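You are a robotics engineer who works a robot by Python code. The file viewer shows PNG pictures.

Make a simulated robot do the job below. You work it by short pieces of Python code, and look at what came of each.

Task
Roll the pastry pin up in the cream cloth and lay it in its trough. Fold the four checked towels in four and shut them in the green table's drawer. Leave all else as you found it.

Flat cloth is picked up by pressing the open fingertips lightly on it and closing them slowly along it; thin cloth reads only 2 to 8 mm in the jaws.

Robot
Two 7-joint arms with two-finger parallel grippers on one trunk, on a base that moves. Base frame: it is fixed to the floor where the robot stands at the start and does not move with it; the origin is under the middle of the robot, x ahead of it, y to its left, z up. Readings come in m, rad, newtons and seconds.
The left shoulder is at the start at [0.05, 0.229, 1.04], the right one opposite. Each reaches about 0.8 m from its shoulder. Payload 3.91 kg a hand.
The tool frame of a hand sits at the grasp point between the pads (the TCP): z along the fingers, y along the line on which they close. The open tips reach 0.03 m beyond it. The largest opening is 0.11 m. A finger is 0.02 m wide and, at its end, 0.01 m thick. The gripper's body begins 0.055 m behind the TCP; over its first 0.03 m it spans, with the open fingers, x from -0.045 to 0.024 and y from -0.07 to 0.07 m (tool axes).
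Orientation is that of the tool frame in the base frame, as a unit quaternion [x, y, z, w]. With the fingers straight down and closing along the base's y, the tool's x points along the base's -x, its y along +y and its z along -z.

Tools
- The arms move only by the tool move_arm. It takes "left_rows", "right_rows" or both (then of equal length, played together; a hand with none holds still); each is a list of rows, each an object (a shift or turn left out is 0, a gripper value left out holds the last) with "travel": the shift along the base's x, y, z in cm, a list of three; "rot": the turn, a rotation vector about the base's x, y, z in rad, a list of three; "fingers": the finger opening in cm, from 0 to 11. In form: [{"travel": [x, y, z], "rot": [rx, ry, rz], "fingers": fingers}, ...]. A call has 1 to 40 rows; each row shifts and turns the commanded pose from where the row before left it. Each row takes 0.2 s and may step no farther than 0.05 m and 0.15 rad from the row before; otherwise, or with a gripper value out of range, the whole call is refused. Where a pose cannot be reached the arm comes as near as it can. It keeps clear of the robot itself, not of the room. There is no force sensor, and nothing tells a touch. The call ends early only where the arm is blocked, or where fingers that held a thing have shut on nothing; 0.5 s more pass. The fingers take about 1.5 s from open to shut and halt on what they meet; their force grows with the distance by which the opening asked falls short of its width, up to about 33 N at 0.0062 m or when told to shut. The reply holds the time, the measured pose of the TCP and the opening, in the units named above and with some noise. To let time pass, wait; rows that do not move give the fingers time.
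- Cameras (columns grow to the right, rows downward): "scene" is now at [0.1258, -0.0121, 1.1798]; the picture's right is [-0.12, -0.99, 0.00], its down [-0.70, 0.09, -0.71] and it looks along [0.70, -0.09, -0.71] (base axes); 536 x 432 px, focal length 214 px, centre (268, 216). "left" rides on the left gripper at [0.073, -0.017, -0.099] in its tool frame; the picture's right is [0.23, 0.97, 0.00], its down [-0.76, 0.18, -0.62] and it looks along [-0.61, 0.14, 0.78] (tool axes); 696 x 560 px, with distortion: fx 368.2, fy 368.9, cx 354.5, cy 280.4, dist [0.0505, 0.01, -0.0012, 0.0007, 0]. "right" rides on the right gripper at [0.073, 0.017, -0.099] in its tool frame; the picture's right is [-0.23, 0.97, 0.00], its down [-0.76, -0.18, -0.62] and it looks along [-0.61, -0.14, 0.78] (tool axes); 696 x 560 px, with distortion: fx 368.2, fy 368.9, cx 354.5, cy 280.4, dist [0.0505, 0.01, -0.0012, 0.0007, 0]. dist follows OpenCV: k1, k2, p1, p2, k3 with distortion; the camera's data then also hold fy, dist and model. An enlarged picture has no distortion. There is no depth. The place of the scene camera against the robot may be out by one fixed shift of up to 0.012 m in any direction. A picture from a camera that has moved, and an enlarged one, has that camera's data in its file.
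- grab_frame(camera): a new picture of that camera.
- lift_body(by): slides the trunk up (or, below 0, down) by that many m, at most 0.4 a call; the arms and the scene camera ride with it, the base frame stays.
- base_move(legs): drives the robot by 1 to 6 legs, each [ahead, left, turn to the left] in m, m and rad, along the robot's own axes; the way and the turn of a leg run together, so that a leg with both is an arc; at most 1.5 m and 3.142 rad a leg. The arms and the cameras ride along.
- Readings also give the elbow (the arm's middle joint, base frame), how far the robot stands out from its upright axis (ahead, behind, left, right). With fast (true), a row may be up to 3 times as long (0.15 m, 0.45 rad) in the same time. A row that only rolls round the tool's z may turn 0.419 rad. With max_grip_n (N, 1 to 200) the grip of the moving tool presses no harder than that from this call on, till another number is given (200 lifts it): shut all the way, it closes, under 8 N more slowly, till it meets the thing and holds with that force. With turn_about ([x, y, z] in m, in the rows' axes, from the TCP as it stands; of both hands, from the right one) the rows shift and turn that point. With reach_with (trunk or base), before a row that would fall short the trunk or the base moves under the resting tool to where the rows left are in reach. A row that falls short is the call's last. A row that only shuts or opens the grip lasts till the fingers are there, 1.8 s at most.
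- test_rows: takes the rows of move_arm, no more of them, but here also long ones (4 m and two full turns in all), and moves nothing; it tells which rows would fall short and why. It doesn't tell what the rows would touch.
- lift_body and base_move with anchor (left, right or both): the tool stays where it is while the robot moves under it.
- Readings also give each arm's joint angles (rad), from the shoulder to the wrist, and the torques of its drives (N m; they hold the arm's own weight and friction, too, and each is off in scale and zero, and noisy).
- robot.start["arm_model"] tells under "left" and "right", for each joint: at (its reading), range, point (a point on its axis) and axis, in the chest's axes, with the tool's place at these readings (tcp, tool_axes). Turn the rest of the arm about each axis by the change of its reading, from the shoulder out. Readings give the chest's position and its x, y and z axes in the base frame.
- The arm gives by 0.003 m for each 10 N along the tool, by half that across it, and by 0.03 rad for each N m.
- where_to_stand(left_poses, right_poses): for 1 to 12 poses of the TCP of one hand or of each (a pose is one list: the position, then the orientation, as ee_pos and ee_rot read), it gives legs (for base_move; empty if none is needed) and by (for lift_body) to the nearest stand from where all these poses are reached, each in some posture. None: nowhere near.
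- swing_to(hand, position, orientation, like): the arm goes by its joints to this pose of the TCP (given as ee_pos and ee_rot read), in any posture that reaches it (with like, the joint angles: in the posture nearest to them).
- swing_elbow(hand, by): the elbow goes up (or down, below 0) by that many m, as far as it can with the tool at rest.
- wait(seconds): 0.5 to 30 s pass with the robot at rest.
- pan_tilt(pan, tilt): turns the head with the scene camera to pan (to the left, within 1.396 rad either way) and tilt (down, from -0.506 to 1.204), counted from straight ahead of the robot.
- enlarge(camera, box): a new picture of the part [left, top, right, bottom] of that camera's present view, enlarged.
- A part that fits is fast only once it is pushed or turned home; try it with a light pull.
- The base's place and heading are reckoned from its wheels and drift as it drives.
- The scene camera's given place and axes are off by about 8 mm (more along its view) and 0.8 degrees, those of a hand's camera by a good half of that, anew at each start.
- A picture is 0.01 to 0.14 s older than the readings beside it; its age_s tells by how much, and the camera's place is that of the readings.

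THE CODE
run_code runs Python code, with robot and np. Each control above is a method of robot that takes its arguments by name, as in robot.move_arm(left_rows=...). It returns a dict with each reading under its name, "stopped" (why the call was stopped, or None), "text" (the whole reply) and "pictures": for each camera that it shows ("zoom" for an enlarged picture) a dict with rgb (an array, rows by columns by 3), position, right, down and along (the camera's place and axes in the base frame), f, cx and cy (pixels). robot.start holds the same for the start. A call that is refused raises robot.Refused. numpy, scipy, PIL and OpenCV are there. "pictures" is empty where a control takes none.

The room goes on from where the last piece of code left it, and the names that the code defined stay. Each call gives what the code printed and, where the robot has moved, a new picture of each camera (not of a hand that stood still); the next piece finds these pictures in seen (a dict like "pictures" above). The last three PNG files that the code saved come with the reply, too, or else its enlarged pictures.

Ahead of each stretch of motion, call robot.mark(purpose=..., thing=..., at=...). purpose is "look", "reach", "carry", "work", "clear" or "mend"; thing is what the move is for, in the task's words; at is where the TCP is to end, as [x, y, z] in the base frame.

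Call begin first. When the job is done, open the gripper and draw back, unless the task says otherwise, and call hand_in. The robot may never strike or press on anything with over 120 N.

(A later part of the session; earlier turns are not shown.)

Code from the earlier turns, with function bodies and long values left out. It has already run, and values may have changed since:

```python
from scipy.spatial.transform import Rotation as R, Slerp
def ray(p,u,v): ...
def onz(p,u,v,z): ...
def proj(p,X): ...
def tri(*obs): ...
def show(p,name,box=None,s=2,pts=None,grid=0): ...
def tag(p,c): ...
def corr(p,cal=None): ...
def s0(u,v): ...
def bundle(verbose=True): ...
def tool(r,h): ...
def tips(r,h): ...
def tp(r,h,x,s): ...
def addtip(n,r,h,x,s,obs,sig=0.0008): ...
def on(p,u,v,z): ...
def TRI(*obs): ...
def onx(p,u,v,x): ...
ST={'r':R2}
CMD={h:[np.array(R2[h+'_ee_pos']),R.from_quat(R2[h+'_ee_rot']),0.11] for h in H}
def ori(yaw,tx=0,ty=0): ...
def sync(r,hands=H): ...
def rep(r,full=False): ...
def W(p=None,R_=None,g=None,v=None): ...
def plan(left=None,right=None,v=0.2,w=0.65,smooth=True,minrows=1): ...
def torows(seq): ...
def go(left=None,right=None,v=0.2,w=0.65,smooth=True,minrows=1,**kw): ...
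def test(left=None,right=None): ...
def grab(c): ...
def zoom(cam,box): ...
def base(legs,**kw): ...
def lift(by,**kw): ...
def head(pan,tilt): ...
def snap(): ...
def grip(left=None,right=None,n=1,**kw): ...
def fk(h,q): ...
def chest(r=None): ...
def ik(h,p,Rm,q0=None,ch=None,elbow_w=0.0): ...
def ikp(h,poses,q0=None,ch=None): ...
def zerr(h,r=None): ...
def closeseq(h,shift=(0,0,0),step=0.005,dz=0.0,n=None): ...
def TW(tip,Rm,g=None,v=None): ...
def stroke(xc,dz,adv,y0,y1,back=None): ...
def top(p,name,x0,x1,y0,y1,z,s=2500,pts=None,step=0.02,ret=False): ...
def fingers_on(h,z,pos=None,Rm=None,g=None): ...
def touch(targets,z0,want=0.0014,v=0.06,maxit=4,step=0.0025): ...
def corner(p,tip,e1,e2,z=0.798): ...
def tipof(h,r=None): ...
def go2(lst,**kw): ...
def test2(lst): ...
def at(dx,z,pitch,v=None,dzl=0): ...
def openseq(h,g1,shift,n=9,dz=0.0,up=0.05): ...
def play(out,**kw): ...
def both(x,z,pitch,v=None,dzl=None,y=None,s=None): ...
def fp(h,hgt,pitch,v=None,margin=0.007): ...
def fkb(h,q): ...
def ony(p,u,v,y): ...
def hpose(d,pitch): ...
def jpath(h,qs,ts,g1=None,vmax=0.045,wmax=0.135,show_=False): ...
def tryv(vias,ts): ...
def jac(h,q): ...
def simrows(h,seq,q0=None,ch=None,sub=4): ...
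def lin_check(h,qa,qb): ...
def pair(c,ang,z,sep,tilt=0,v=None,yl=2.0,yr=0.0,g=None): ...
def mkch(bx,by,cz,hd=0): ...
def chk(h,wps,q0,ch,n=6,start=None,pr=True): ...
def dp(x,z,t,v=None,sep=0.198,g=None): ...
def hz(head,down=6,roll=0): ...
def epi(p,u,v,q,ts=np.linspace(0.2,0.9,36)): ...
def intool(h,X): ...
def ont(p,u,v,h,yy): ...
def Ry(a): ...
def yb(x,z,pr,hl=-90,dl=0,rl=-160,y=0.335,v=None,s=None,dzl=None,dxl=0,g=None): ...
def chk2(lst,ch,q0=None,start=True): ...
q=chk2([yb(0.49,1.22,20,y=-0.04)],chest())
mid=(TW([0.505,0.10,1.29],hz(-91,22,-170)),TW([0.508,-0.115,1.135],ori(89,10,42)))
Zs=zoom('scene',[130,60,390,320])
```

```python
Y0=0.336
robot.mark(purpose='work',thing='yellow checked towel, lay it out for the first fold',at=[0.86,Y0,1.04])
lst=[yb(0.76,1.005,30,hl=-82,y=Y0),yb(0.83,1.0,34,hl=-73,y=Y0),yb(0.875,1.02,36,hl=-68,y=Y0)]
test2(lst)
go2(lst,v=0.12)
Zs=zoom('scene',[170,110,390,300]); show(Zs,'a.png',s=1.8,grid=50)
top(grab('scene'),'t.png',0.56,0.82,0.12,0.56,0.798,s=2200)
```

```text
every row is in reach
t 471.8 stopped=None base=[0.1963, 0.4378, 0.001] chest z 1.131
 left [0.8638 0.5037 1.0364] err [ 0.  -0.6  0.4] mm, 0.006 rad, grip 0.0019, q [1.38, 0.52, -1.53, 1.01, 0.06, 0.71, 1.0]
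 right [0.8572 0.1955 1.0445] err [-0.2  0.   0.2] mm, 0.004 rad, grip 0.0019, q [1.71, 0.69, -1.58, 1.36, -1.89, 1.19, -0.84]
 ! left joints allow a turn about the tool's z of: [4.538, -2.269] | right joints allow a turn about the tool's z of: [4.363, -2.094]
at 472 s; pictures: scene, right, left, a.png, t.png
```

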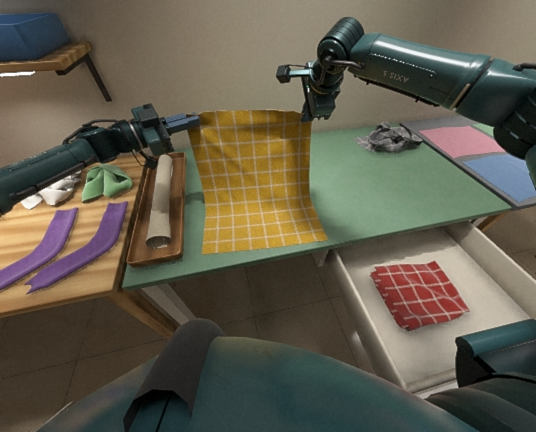

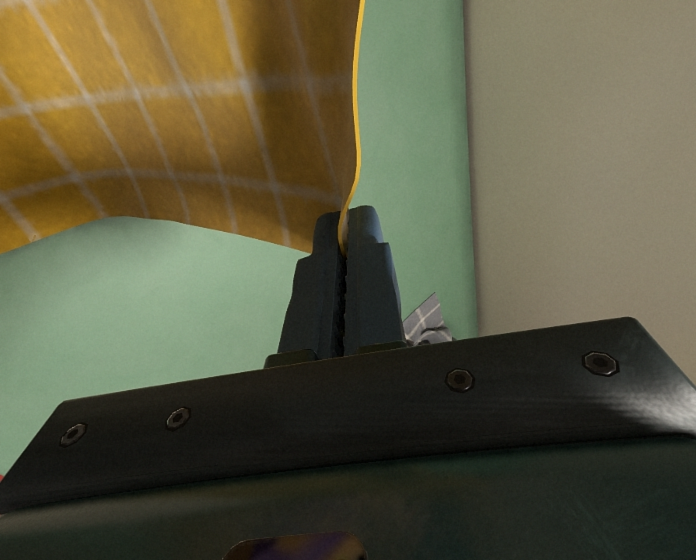

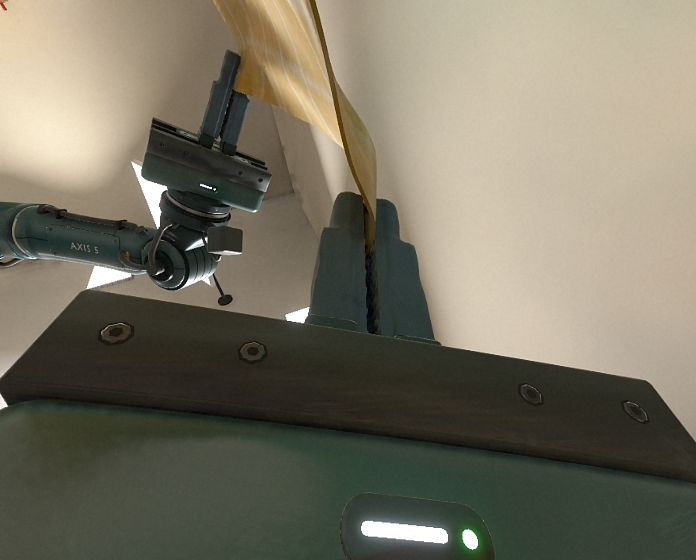

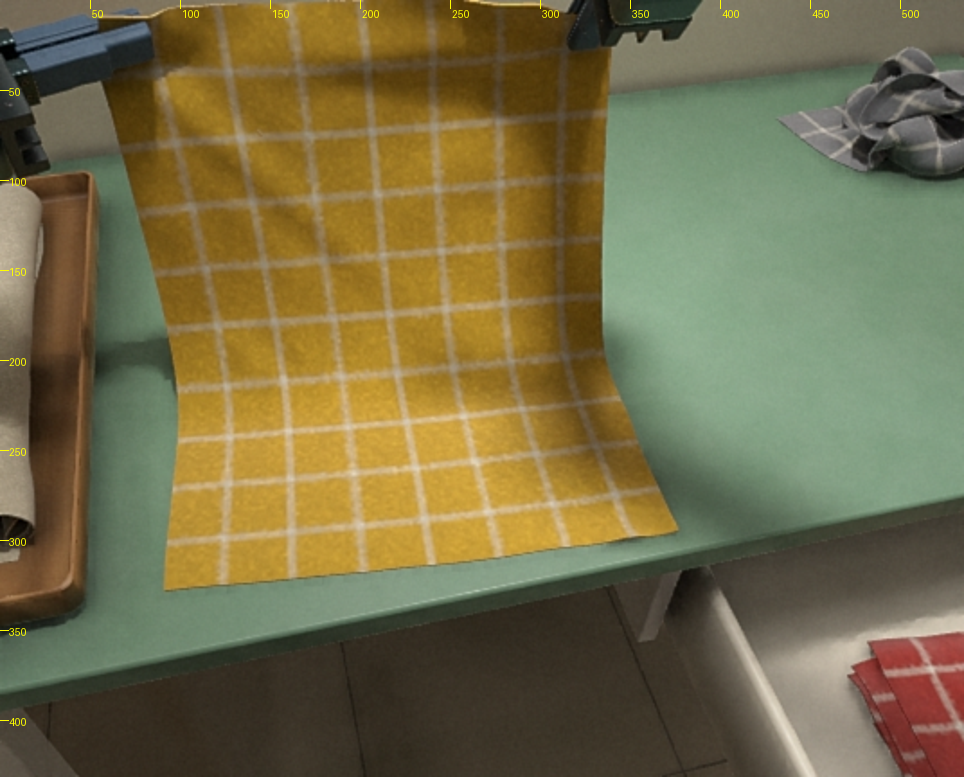

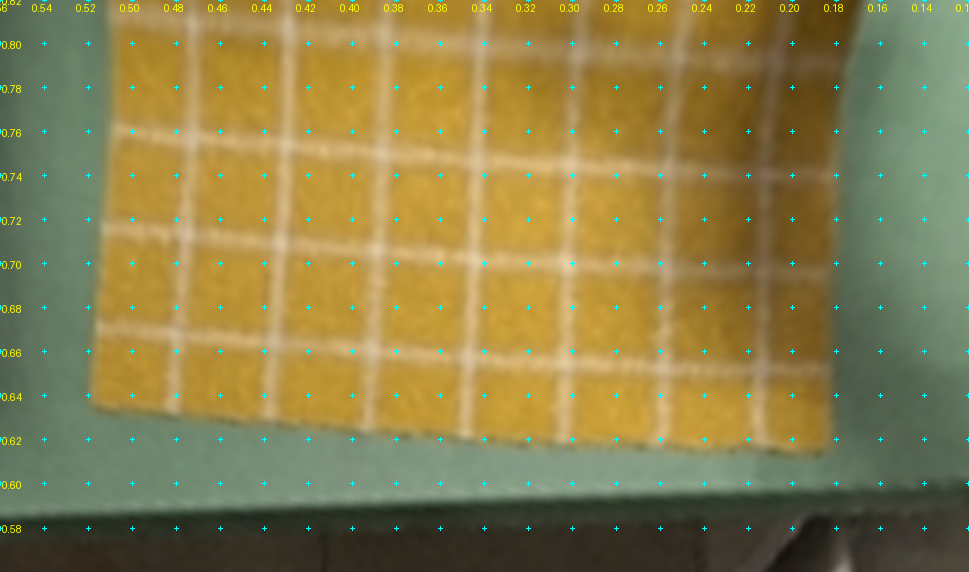

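```python
def hull(h):
    cy=-0.017 if h=='left' else 0.017
    P=[[x,y,z] for x in (-0.045,0.024) for y in (-0.07,0,0.07) for z in (-0.055,-0.085)]+[[x,y,-0.125] for x in (-0.045,0.03) for y in (-0.06,0.06)]
    P+=[[0.073+a,cy+b,-0.099+c] for a in (-0.018,0.022) for b in (-0.018,0.018) for c in (-0.03,0.012)]
    P+=[[-0.075,b,c] for b in (-0.02,0.02) for c in (-0.08,-0.125)]
    return np.array(P)
def ground(X):
    x,y=X[:,0],X[:,1]; g=np.where(x>0.595,0.797,0.0)
    g=np.where((x>0.62)&(y>0.55)&(y<0.71),0.828,g); g=np.where((x>0.68)&(y>0.595)&(y<0.665),0.847,g); return g
def clear(h,wps,n=8):
    prev=dict(p=CMD[h][0],R=CMD[h][1])
    for w in wps:
        sl=Slerp([0,1],R.concatenate([prev['R'],w['R']])); m=9
        for f in np.linspace(0,1,n+1)[1:]:
            X=sl(f).apply(hull(h))+prev['p']+(w['p']-prev['p'])*f; d=X[:,2]-ground(X)
            if d.min()<m: m=d.min(); at=X[d.argmin()]
        print('  ',h,w['p'].round(3),'clear %.3f'%m,at.round(3)); prev=w
SEP=0.282
fold=[yb(0.872,0.972,36,hl=-72,dl=5,rl=-150,y=0.338,dzl=0.014),yb(0.80,0.935,36,hl=-85,dl=24,rl=-130,y=0.34,dzl=0.01),yb(0.735,0.872,37,hl=-95,dl=47,rl=-110,y=0.342,dzl=0.004),yb(0.697,0.836,38,hl=-99,dl=57,rl=-98,y=0.343,dzl=0,dxl=0.002),yb(0.672,0.828,38,hl=-100,dl=58,rl=-96,y=0.343,dzl=0,dxl=0.002),yb(0.670,0.811,38,hl=-100,dl=58,rl=-96,y=0.343,dzl=-0.003,dxl=0.002)]
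clear('left',[l[0] for l in fold]); clear('right',[l[1] for l in fold]); chk2(fold,chest()); test2(fold)
```

```text
left [0.863 0.507 0.989] clear 0.050 [0.85  0.603 0.897]
   left [0.798 0.508 0.957] clear 0.050 [0.848 0.608 0.897]
   left [0.737 0.503 0.898] clear 0.060 [0.743 0.595 0.888]
   left [0.702 0.5   0.861] clear 0.040 [0.73  0.588 0.868]
   left [0.677 0.5   0.853] clear 0.034 [0.709 0.586 0.862]
   left [0.675 0.5   0.833] clear 0.014 [0.707 0.586 0.842]
   right [0.854 0.197 0.996] clear 0.203 [0.765 0.152 1.   ]
   right [0.782 0.199 0.959] clear 0.166 [0.693 0.154 0.963]
   right [0.717 0.201 0.896] clear 0.101 [0.628 0.156 0.898]
   right [0.679 0.202 0.86 ] clear 0.072 [0.599 0.157 0.869]
   right [0.654 0.202 0.852] clear 0.098 [0.62  0.157 0.895]
   right [0.652 0.202 0.835] clear 0.081 [0.618 0.157 0.878]
  left [0.863 0.507 0.989] [ 1.35  0.47 -1.57  0.87 -0.03  0.84  0.85] [np.float64(0.0), np.float64(0.0), array([0.527, 0.787, 1.068])]
  left [0.798 0.508 0.957] [ 1.48  0.56 -1.75  1.09 -0.31  0.91  0.72] [np.float64(0.0), np.float64(0.0), array([0.521, 0.812, 1.104])]
  left [0.737 0.503 0.898] [ 1.61  0.54 -1.96  1.31 -0.66  0.89  0.59] [np.float64(0.0), np.float64(0.0), array([0.524, 0.808, 1.135])]
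  left [0.702 0.5   0.861] [ 1.65  0.51 -2.06  1.44 -0.84  0.83  0.52] [np.float64(0.0), np.float64(0.0), array([0.528, 0.8  , 1.144])]
  left [0.677 0.5   0.853] [ 1.67  0.53 -2.09  1.54 -0.9   0.77  0.54] [np.float64(0.0), np.float64(0.0), array([0.524, 0.808, 1.148])]
  left [0.675 0.5   0.833] [ 1.63  0.52 -2.1   1.53 -0.91  0.74  0.53] [np.float64(0.0), np.float64(0.0), array([0.526, 0.805, 1.137])]
  right [0.854 0.197 0.996] [ 1.64  0.71 -1.61  1.4  -1.96  1.11 -0.78] [np.float64(0.0), np.float64(0.0), array([0.499, 0.021, 1.147])]
  right [0.782 0.199 0.959] [ 1.59  0.88 -1.65  1.76 -2.1   1.13 -0.55] [np.float64(0.0), np.float64(0.0), array([ 0.465, -0.019,  1.134])]
  right [0.717 0.201 0.896] [ 1.46  0.99 -1.72  2.01 -2.35  1.1  -0.32] [np.float64(0.0), np.float64(0.0), array([ 0.436, -0.042,  1.108])]
  right [0.679 0.202 0.86 ] [ 1.37  1.04 -1.77  2.12 -2.54  1.1  -0.19] [np.float64(0.0), np.float64(0.0), array([ 0.421, -0.051,  1.092])]
  right [0.654 0.202 0.852] [ 1.33  1.08 -1.79  2.19 -2.61  1.12 -0.14] [np.float64(0.0), np.float64(0.0), array([ 0.41 , -0.057,  1.088])]
  right [0.652 0.202 0.835] [ 1.29  1.06 -1.8   2.17 -2.66  1.1  -0.11] [np.float64(0.0), np.float64(0.0), array([ 0.412, -0.055,  1.081])]
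every row is in reach
at 472 s; pictures: scene
```

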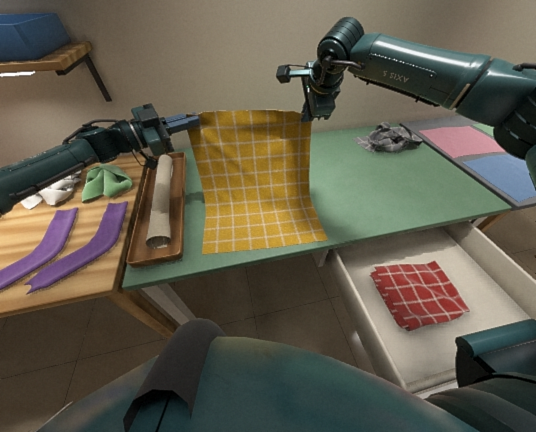

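```python
robot.mark(purpose='work',thing='yellow checked towel, first fold',at=[0.665,0.343,0.835])
go2(fold[:3]+[yb(0.692,0.832,38,hl=-99,dl=60,rl=-97,y=0.343,dzl=-0.002,dxl=0.002)],v=0.12)
L=grab('left'); Rr=grab('right'); S=grab('scene')
top(L,'a.png',0.59,0.75,0.40,0.56,0.798,s=5000,step=0.01); top(Rr,'b.png',0.59,0.75,0.13,0.29,0.798,s=5000,step=0.01)
Zs=zoom('scene',[170,150,370,290]); show(Zs,'c.png',s=1.8,grid=50)
```

```text
t 475.9 stopped=None base=[0.1963, 0.4378, 0.001] chest z 1.131
 left [0.6962 0.4992 0.8561] err [-0.1  0.4  0.1] mm, 0.003 rad, grip 0.0019, q [1.7, 0.47, -2.13, 1.46, -0.84, 0.79, 0.55]
 right [0.6724 0.202  0.8562] err [-1.1 -0.   0.6] mm, 0.006 rad, grip 0.0019, q [1.35, 1.04, -1.77, 2.13, -2.56, 1.11, -0.18]
 ! left joints allow a turn about the tool's z of: [3.665, -2.793] | right joints allow a turn about the tool's z of: [4.014, -3.316]
at 476 s; pictures: scene, right, left, a.png, b.png, c.png
```

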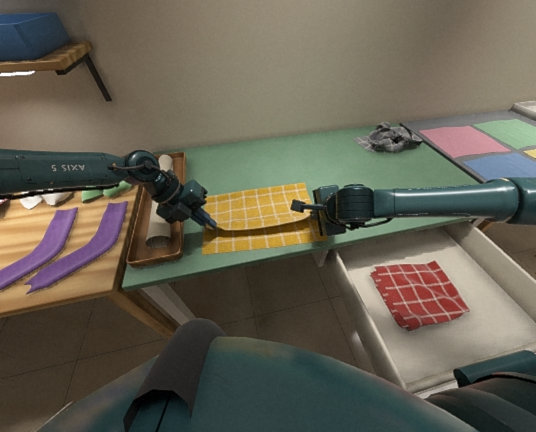

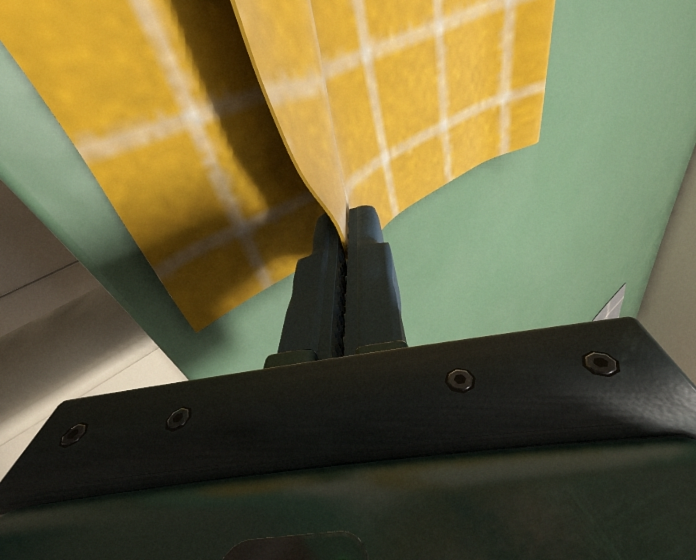

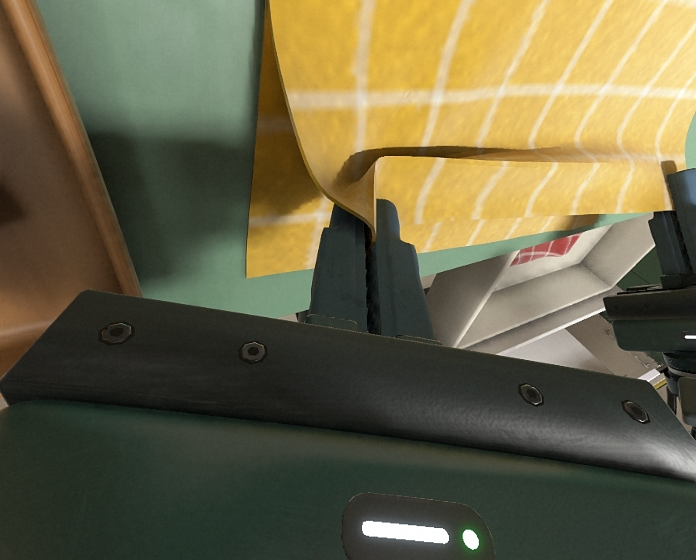

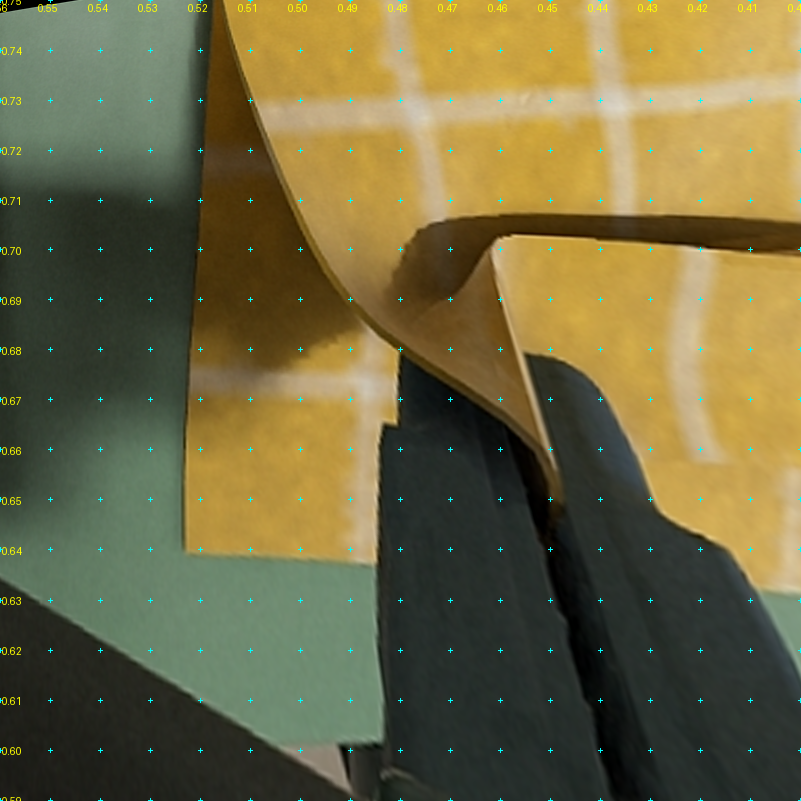

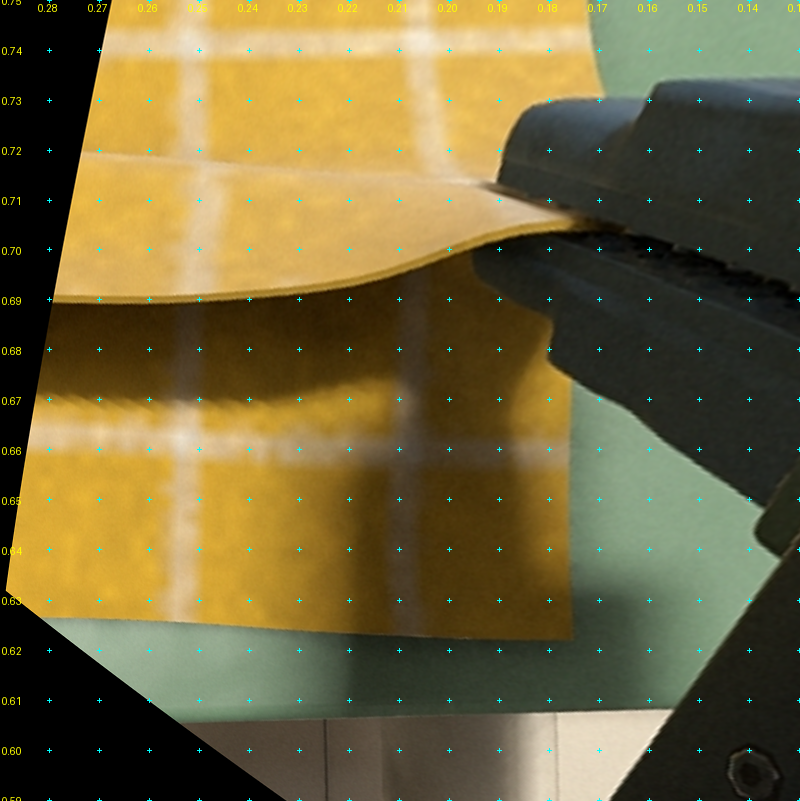

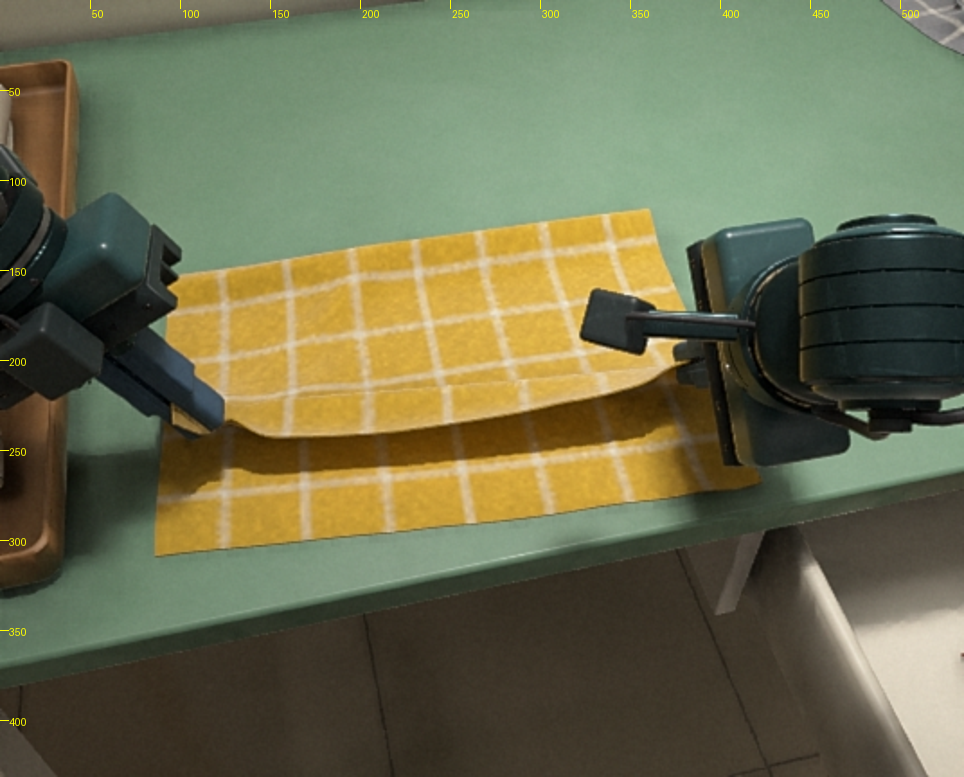

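```python
go2([yb(0.668,0.826,38,hl=-100,dl=61,rl=-96,y=0.344,dzl=-0.003,dxl=0.002,s=0.281),yb(0.666,0.8125,38,hl=-100,dl=61,rl=-96,y=0.344,dzl=-0.004,dxl=0.003,s=0.280)],v=0.06)
L=grab('left'); Rr=grab('right')
Zs=zoom('scene',[170,150,370,290]); show(Zs,'c.png',s=1.8,grid=50)
```

```text
t 477.4 stopped=None base=[0.1963, 0.4378, 0.001] chest z 1.132
 left [0.6718 0.498  0.8347] err [ 0.3 -0.3 -0. ] mm, 0.003 rad, grip 0.0019, q [1.69, 0.48, -2.18, 1.55, -0.9, 0.71, 0.58]
 right [0.6465 0.2038 0.8366] err [-1.  -0.2  0.5] mm, 0.002 rad, grip 0.0019, q [1.3, 1.07, -1.81, 2.19, -2.67, 1.11, -0.09]
 ! left joints allow a turn about the tool's z of: [3.665, -2.793] | right joints allow a turn about the tool's z of: [3.84, -3.316]
at 477 s; pictures: scene, right, left, c.png
```

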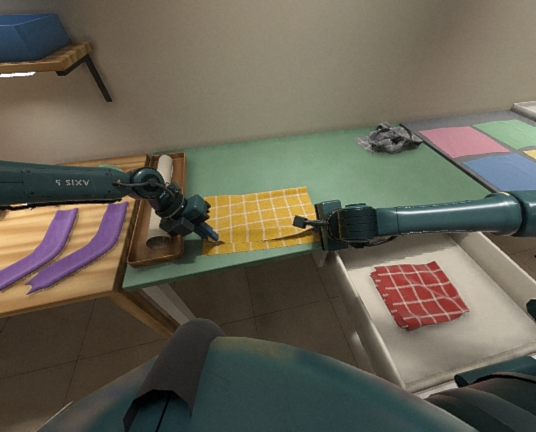

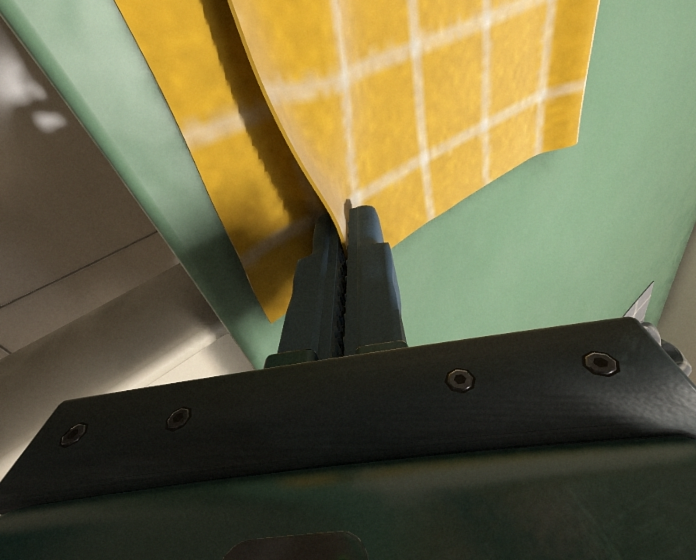

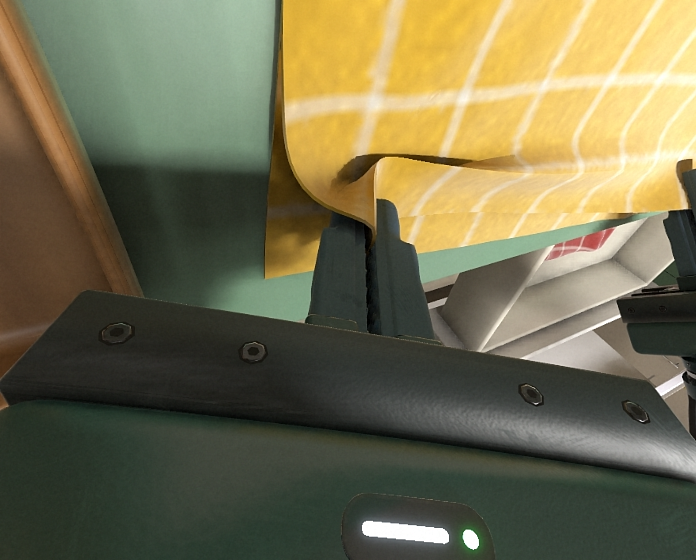

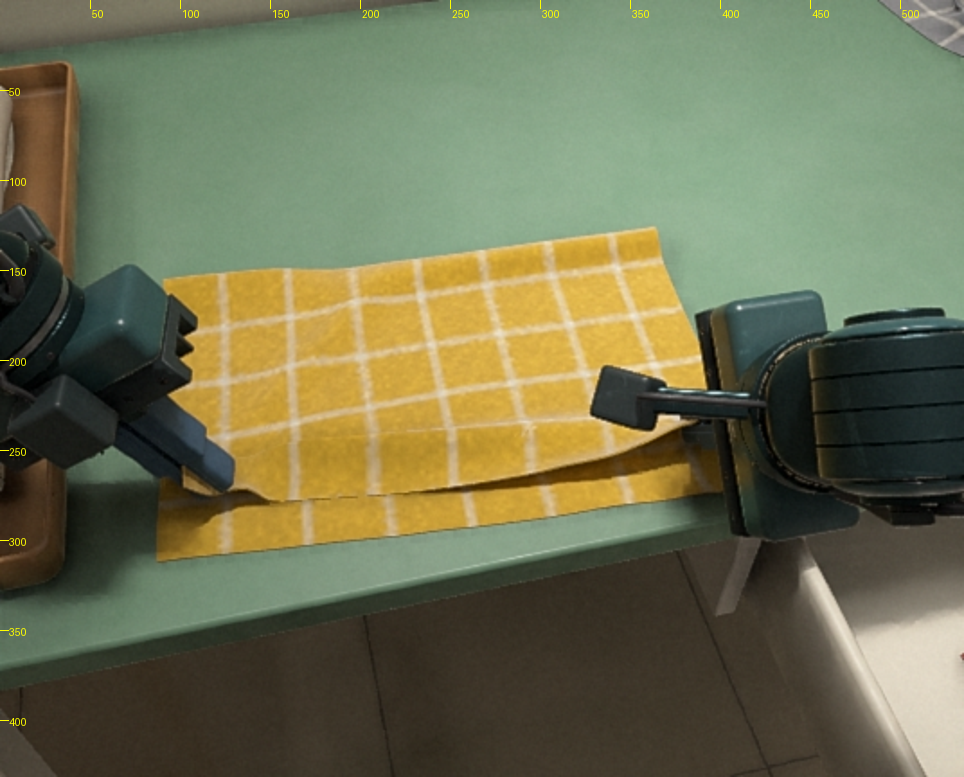

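```python
def release(h,g=0.02,out=(0,0,0),up=0.02):
    p,Rm,_=CMD[h]; ya=Rm.apply([0,1,0]); ya=ya if ya[2]>0 else -ya
    p1=p+ya*(g/2-0.001)
    return [W(p1,None,g,v=0.04),W(p1+np.array(out)+[0,0,up],None,g,v=0.06),W(p1+1.2*np.array(out)+[0,0,up+0.045],None,g+0.01,v=0.1)]
robot.mark(purpose='clear',thing='yellow checked towel, after the first fold',at=[0.65,0.343,0.9])
go(left=release('left',out=(0,0.022,0),up=0.016),right=release('right',out=(-0.027,0,0),up=0.012))
Zs=zoom('scene',[170,150,370,290]); show(Zs,'c.png',s=1.8,grid=50)
top(Zs,'t.png',0.58,0.90,0.14,0.56,0.80,s=2300)
```

```text
t 479.8 stopped=None base=[0.1963, 0.4378, 0.001] chest z 1.132
 left [0.6711 0.5171 0.9007] err [0.  0.2 0.6] mm, 0.004 rad, grip 0.0292, q [1.83, 0.57, -2.14, 1.63, -0.88, 0.83, 0.6]
 right [0.6211 0.2039 0.8994] err [-1.1 -0.1  0.7] mm, 0.002 rad, grip 0.0294, q [1.4, 1.16, -1.73, 2.37, -2.51, 1.24, -0.16]
 ! left joints allow a turn about the tool's z of: [3.84, -2.793] | right joints allow a turn about the tool's z of: [3.316, -3.142]
at 480 s; pictures: scene, right, left, c.png, t.png
```

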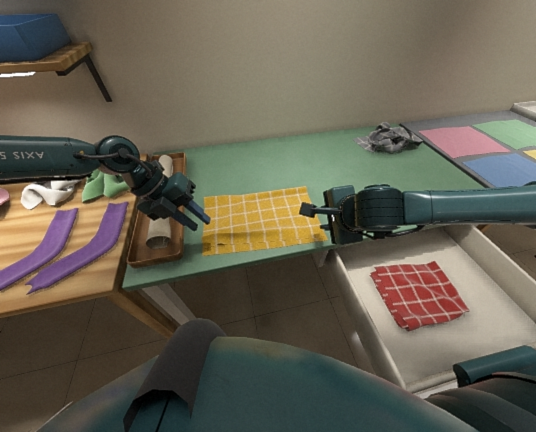

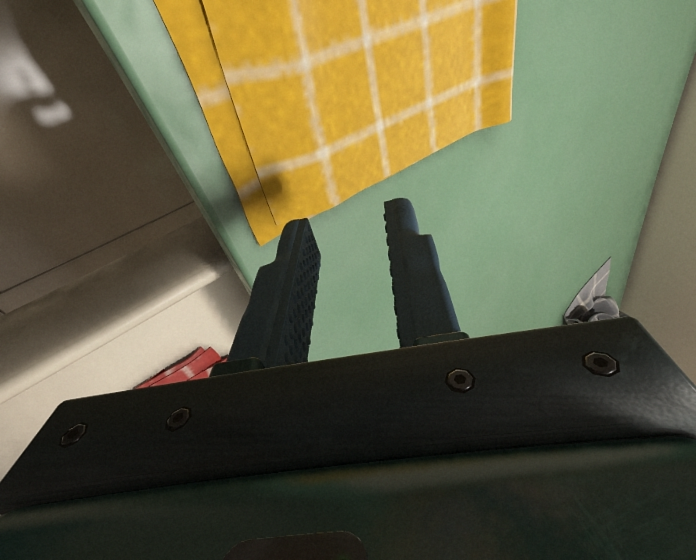

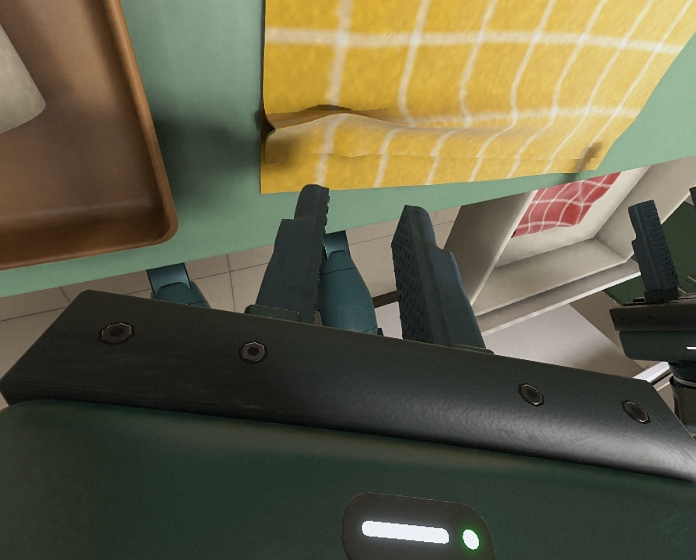

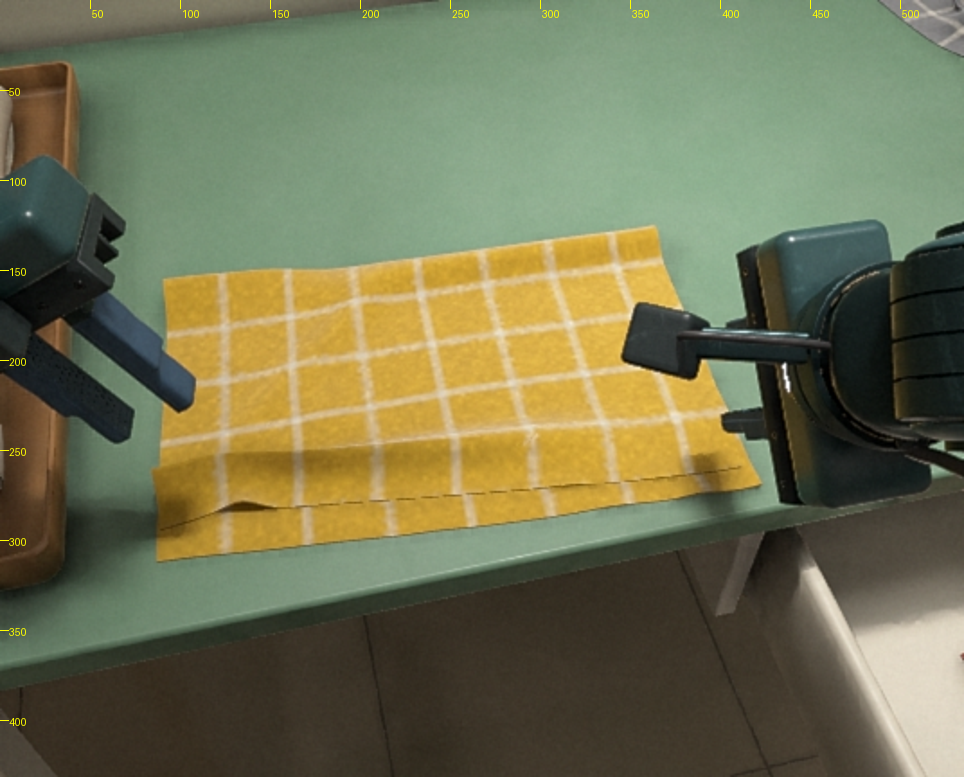

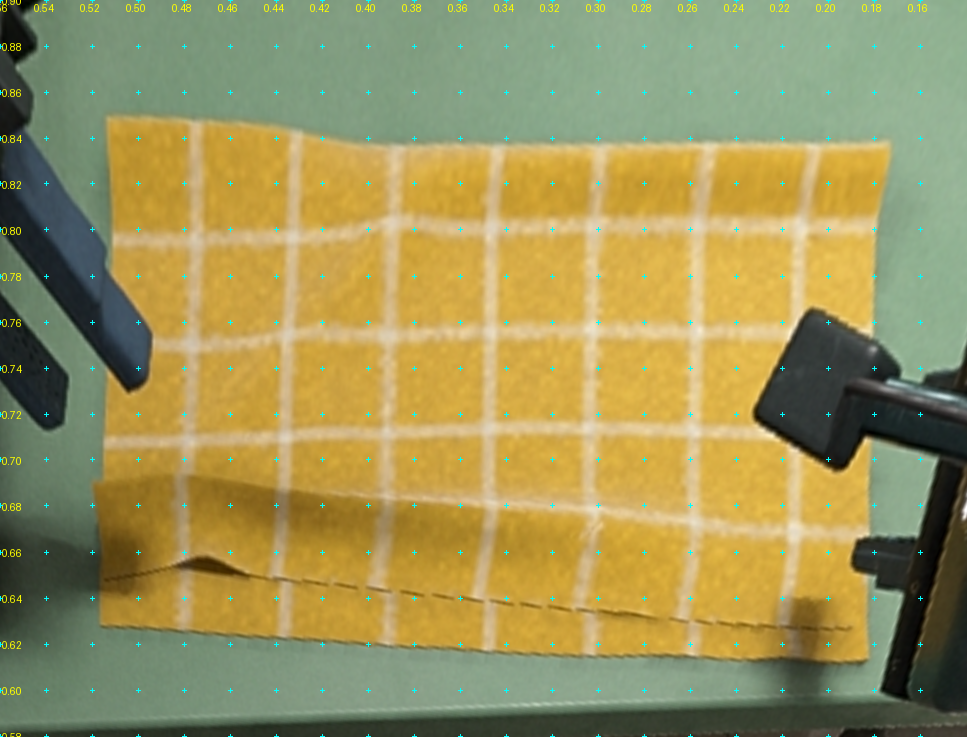

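```python
lw=[W([0.66,0.46,0.895],ori(-5,0,-15),0.045),W([0.636,0.349,0.862],ori(-2),0.056)]
rw=[W([0.76,0.26,0.90],ori(35,12),0.05),W([0.826,0.344,0.865],ori(-1,2),0.058)]
test(left=lw,right=rw+[W([0.826,0.344,0.83])])
chk('left',lw,ST['r']['left_joint angles'],chest(),start=dict(p=CMD['left'][0],R=CMD['left'][1])); chk('right',rw+[W([0.826,0.344,0.83],ori(-1,2))],ST['r']['right_joint angles'],chest(),start=dict(p=CMD['right'][0],R=CMD['right'][1]))
```

```text
every row is in reach
  left [0.66  0.46  0.895] [ 1.96  0.27 -2.26  1.65 -1.02  0.77  0.94] [np.float64(0.0), np.float64(0.0), array([0.534, 0.733, 1.235])]
  left [0.636 0.349 0.862] [ 1.89 -0.22 -2.27  1.33 -0.97  0.96  1.2 ] [np.float64(0.0), np.float64(0.0), array([0.537, 0.582, 1.215])]
  right [0.76 0.26 0.9 ] [ 1.41  0.62 -1.48  1.49 -1.86  1.42  0.27] [np.float64(0.0), np.float64(0.0), array([0.512, 0.043, 1.092])]
  right [0.826 0.344 0.865] [ 1.39  0.09 -1.44  0.66 -1.79  1.47  0.59] [np.float64(0.0), np.float64(0.0), array([0.557, 0.2  , 1.08 ])]
  right [0.826 0.344 0.83 ] [ 1.34  0.05 -1.45  0.58 -1.8   1.41  0.55] [np.float64(0.0), np.float64(0.0), array([0.554, 0.21 , 1.064])]
at 480 s; pictures: scene
```

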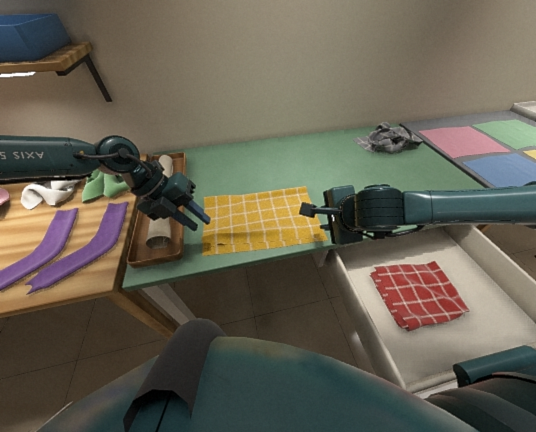

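```python
robot.mark(purpose='reach',thing='yellow checked towel, middle of both edges',at=[0.73,0.346,0.83])
go(left=lw,right=rw,v=0.2,w=0.7)
L=grab('left'); Rr=grab('right')
top(L,'a.png',0.59,0.70,0.27,0.43,0.798,s=6000,step=0.01); top(Rr,'b.png',0.78,0.89,0.27,0.43,0.803,s=6000,step=0.01)
```

```text
t 483.3 stopped=None base=[0.1963, 0.4378, 0.001] chest z 1.132
 left [0.6361 0.3484 0.8623] err [ 0.1 -0.6  0.3] mm, 0.005 rad, grip 0.0551, q [1.83, -0.18, -2.19, 1.32, -1.09, 1.03, 1.24]
 right [0.8245 0.3438 0.8657] err [-1.5 -0.2  0.7] mm, 0.007 rad, grip 0.0562, q [1.4, 0.1, -1.45, 0.68, -1.77, 1.47, 0.59]
 ! left joints allow a turn about the tool's z of: [4.189, -1.92] | right joints allow a turn about the tool's z of: [2.443, -3.491]
at 483 s; pictures: scene, right, left, a.png, b.png
```

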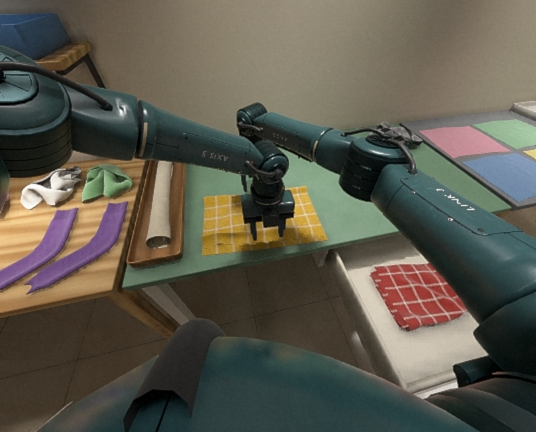

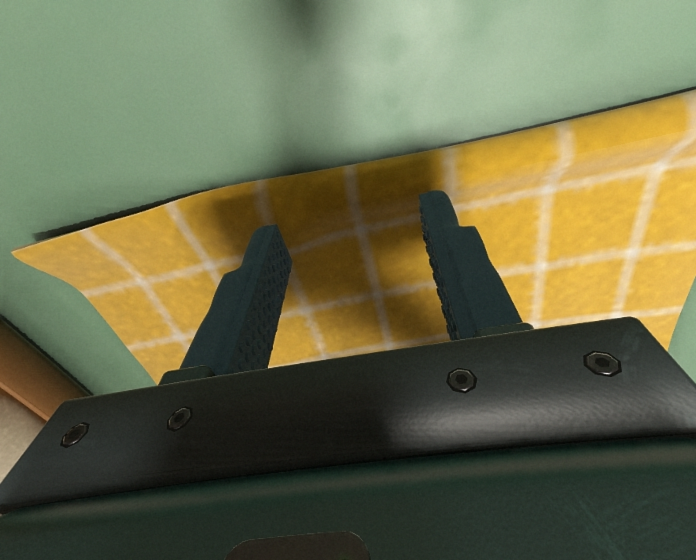

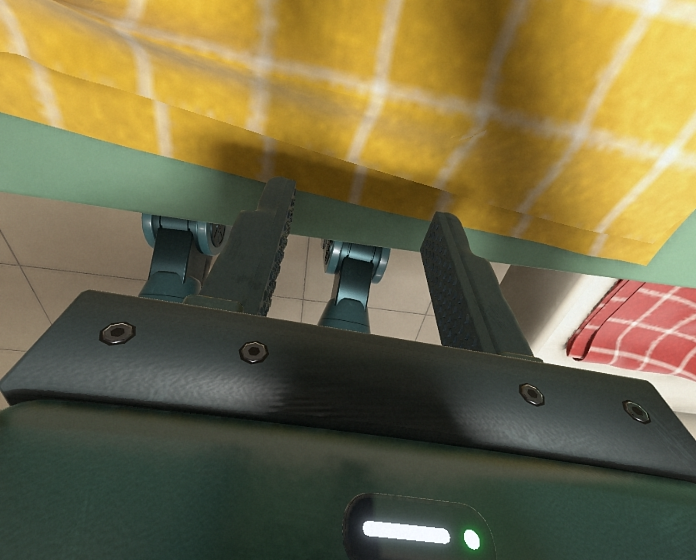

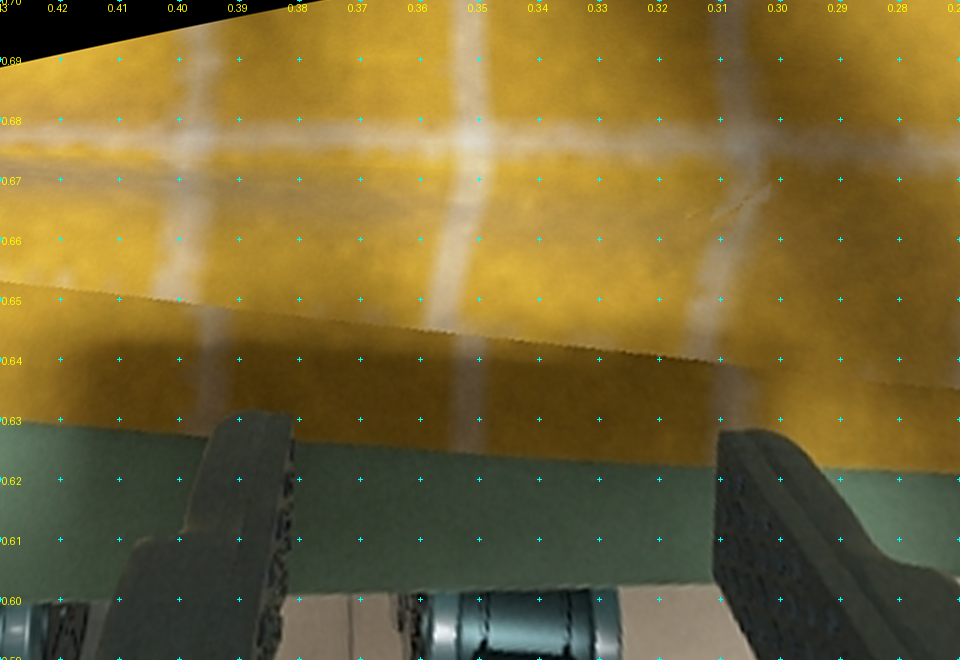

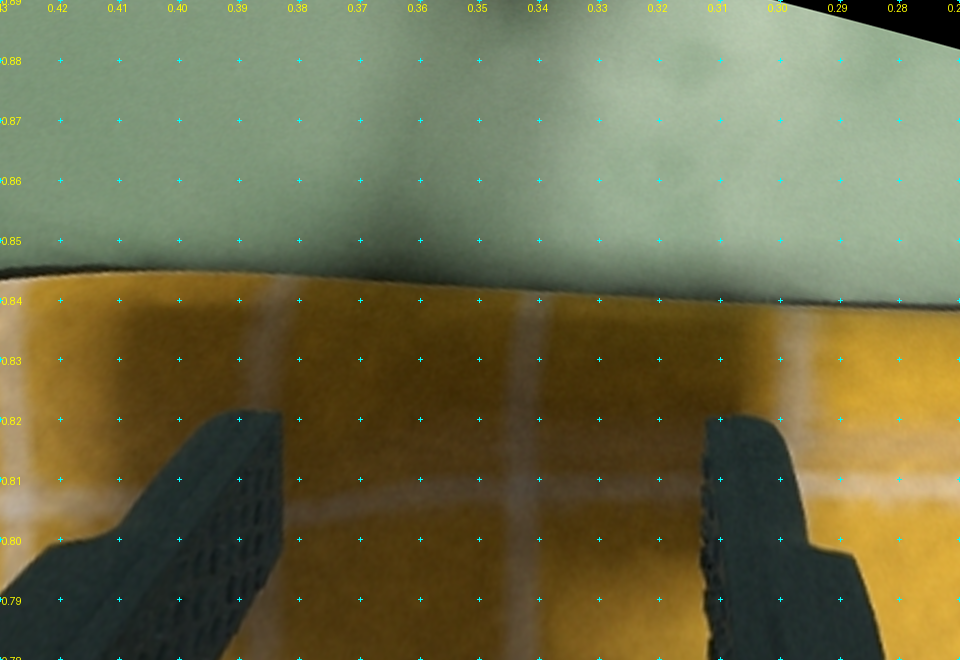

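```python
go(left=[W([0.634,0.3525,0.84],ori(-4.5),0.056),W([0.634,0.3525,0.8258],v=0.05)],right=[W([0.831,0.342,0.844],ori(-3,1),0.058),W([0.831,0.342,0.830],v=0.05)],v=0.1)
print(zerr('left'),zerr('right'))
Z1=zoom('left',[230,120,530,360]); show(Z1,'z.png',s=1.3)
```

```text
t 484.6 stopped=None base=[0.1963, 0.4378, 0.001] chest z 1.131
 left [0.6345 0.3523 0.8275] err [ 0.5 -0.2  1.7] mm, 0.005 rad, grip 0.0551, q [1.7, -0.15, -2.14, 1.3, -1.25, 1.05, 1.25]
 right [0.8301 0.3419 0.8313] err [-0.9 -0.1  1.3] mm, 0.005 rad, grip 0.0562, q [1.35, 0.01, -1.46, 0.48, -1.78, 1.41, 0.53]
 ! left joints allow a turn about the tool's z of: [4.189, -1.92] | right joints allow a turn about the tool's z of: [2.443, -3.491]
0.0017000000000000348 0.0013000000000000789
at 485 s; pictures: scene, right, left, z.png
```

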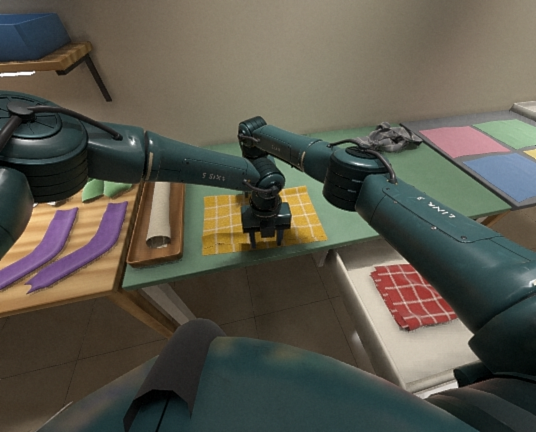

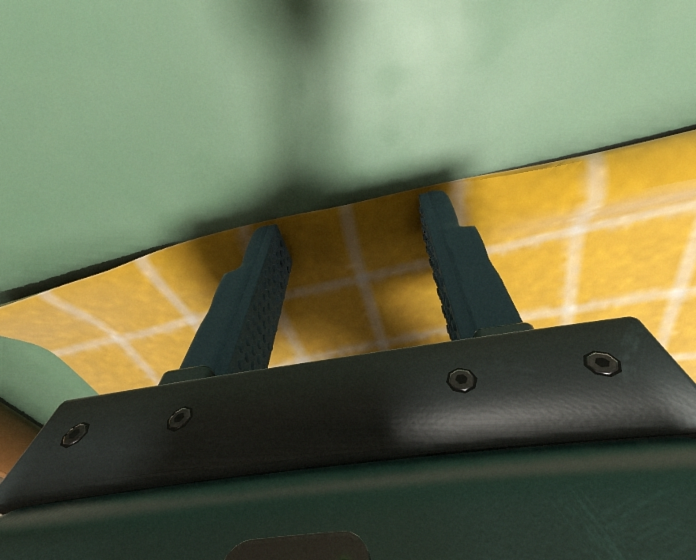

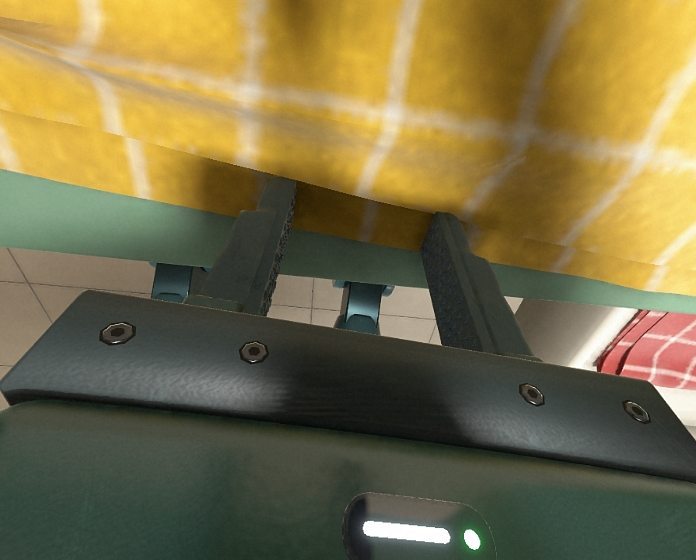

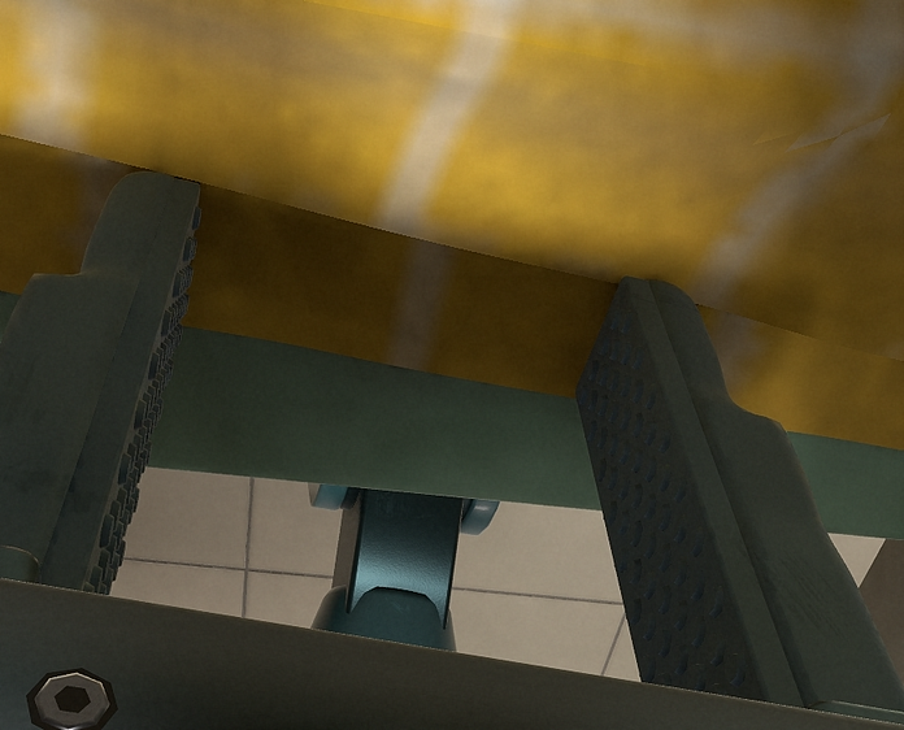

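```python
play({'left':closeseq('left',dz=-0.0008,shift=(-0.002,0,0),n=8),'right':closeseq('right',dz=-0.0012,n=8)})
robot.mark(purpose='work',thing='yellow checked towel, second fold',at=[0.73,0.347,0.88])
if min(ST['r']['left_grip_width'],ST['r']['right_grip_width'])>0.001:
    go(left=W(CMD['left'][0]+[0,0,0.05]),right=W(CMD['right'][0]+[0,0,0.048]),v=0.08)
Z2=zoom('scene',[190,160,350,280]); show(Z2,'z2.png',s=1.6)
```

```text
t 493.9 stopped=None base=[0.1963, 0.4378, 0.001] chest z 1.131
 left [0.6329 0.3525 0.8275] err [0.9 0.  2.5] mm, 0.005 rad, grip 0.0043, q [1.71, -0.15, -2.14, 1.31, -1.25, 1.05, 1.25]
 right [0.8299 0.3426 0.8314] err [-1.1  0.6  2.6] mm, 0.006 rad, grip 0.0019, q [1.36, 0.01, -1.46, 0.48, -1.78, 1.41, 0.53]
 ! left joints allow a turn about the tool's z of: [4.189, -1.92] | right joints allow a turn about the tool's z of: [2.443, -3.491]
t 495.6 stopped=None base=[0.1963, 0.4378, 0.001] chest z 1.131
 left [0.6324 0.3519 0.8749] err [ 0.4 -0.6 -0.1] mm, 0.003 rad, grip 0.0043, q [1.8, -0.12, -2.08, 1.36, -1.21, 1.12, 1.25]
 right [0.8298 0.3417 0.8775] err [-1.2 -0.3  0.7] mm, 0.007 rad, grip 0.0019, q [1.42, 0.06, -1.45, 0.6, -1.76, 1.5, 0.58]
 ! left joints allow a turn about the tool's z of: [4.189, -1.92] | right joints allow a turn about the tool's z of: [2.443, -3.491]
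at 496 s; pictures: scene, right, left, z2.png
```

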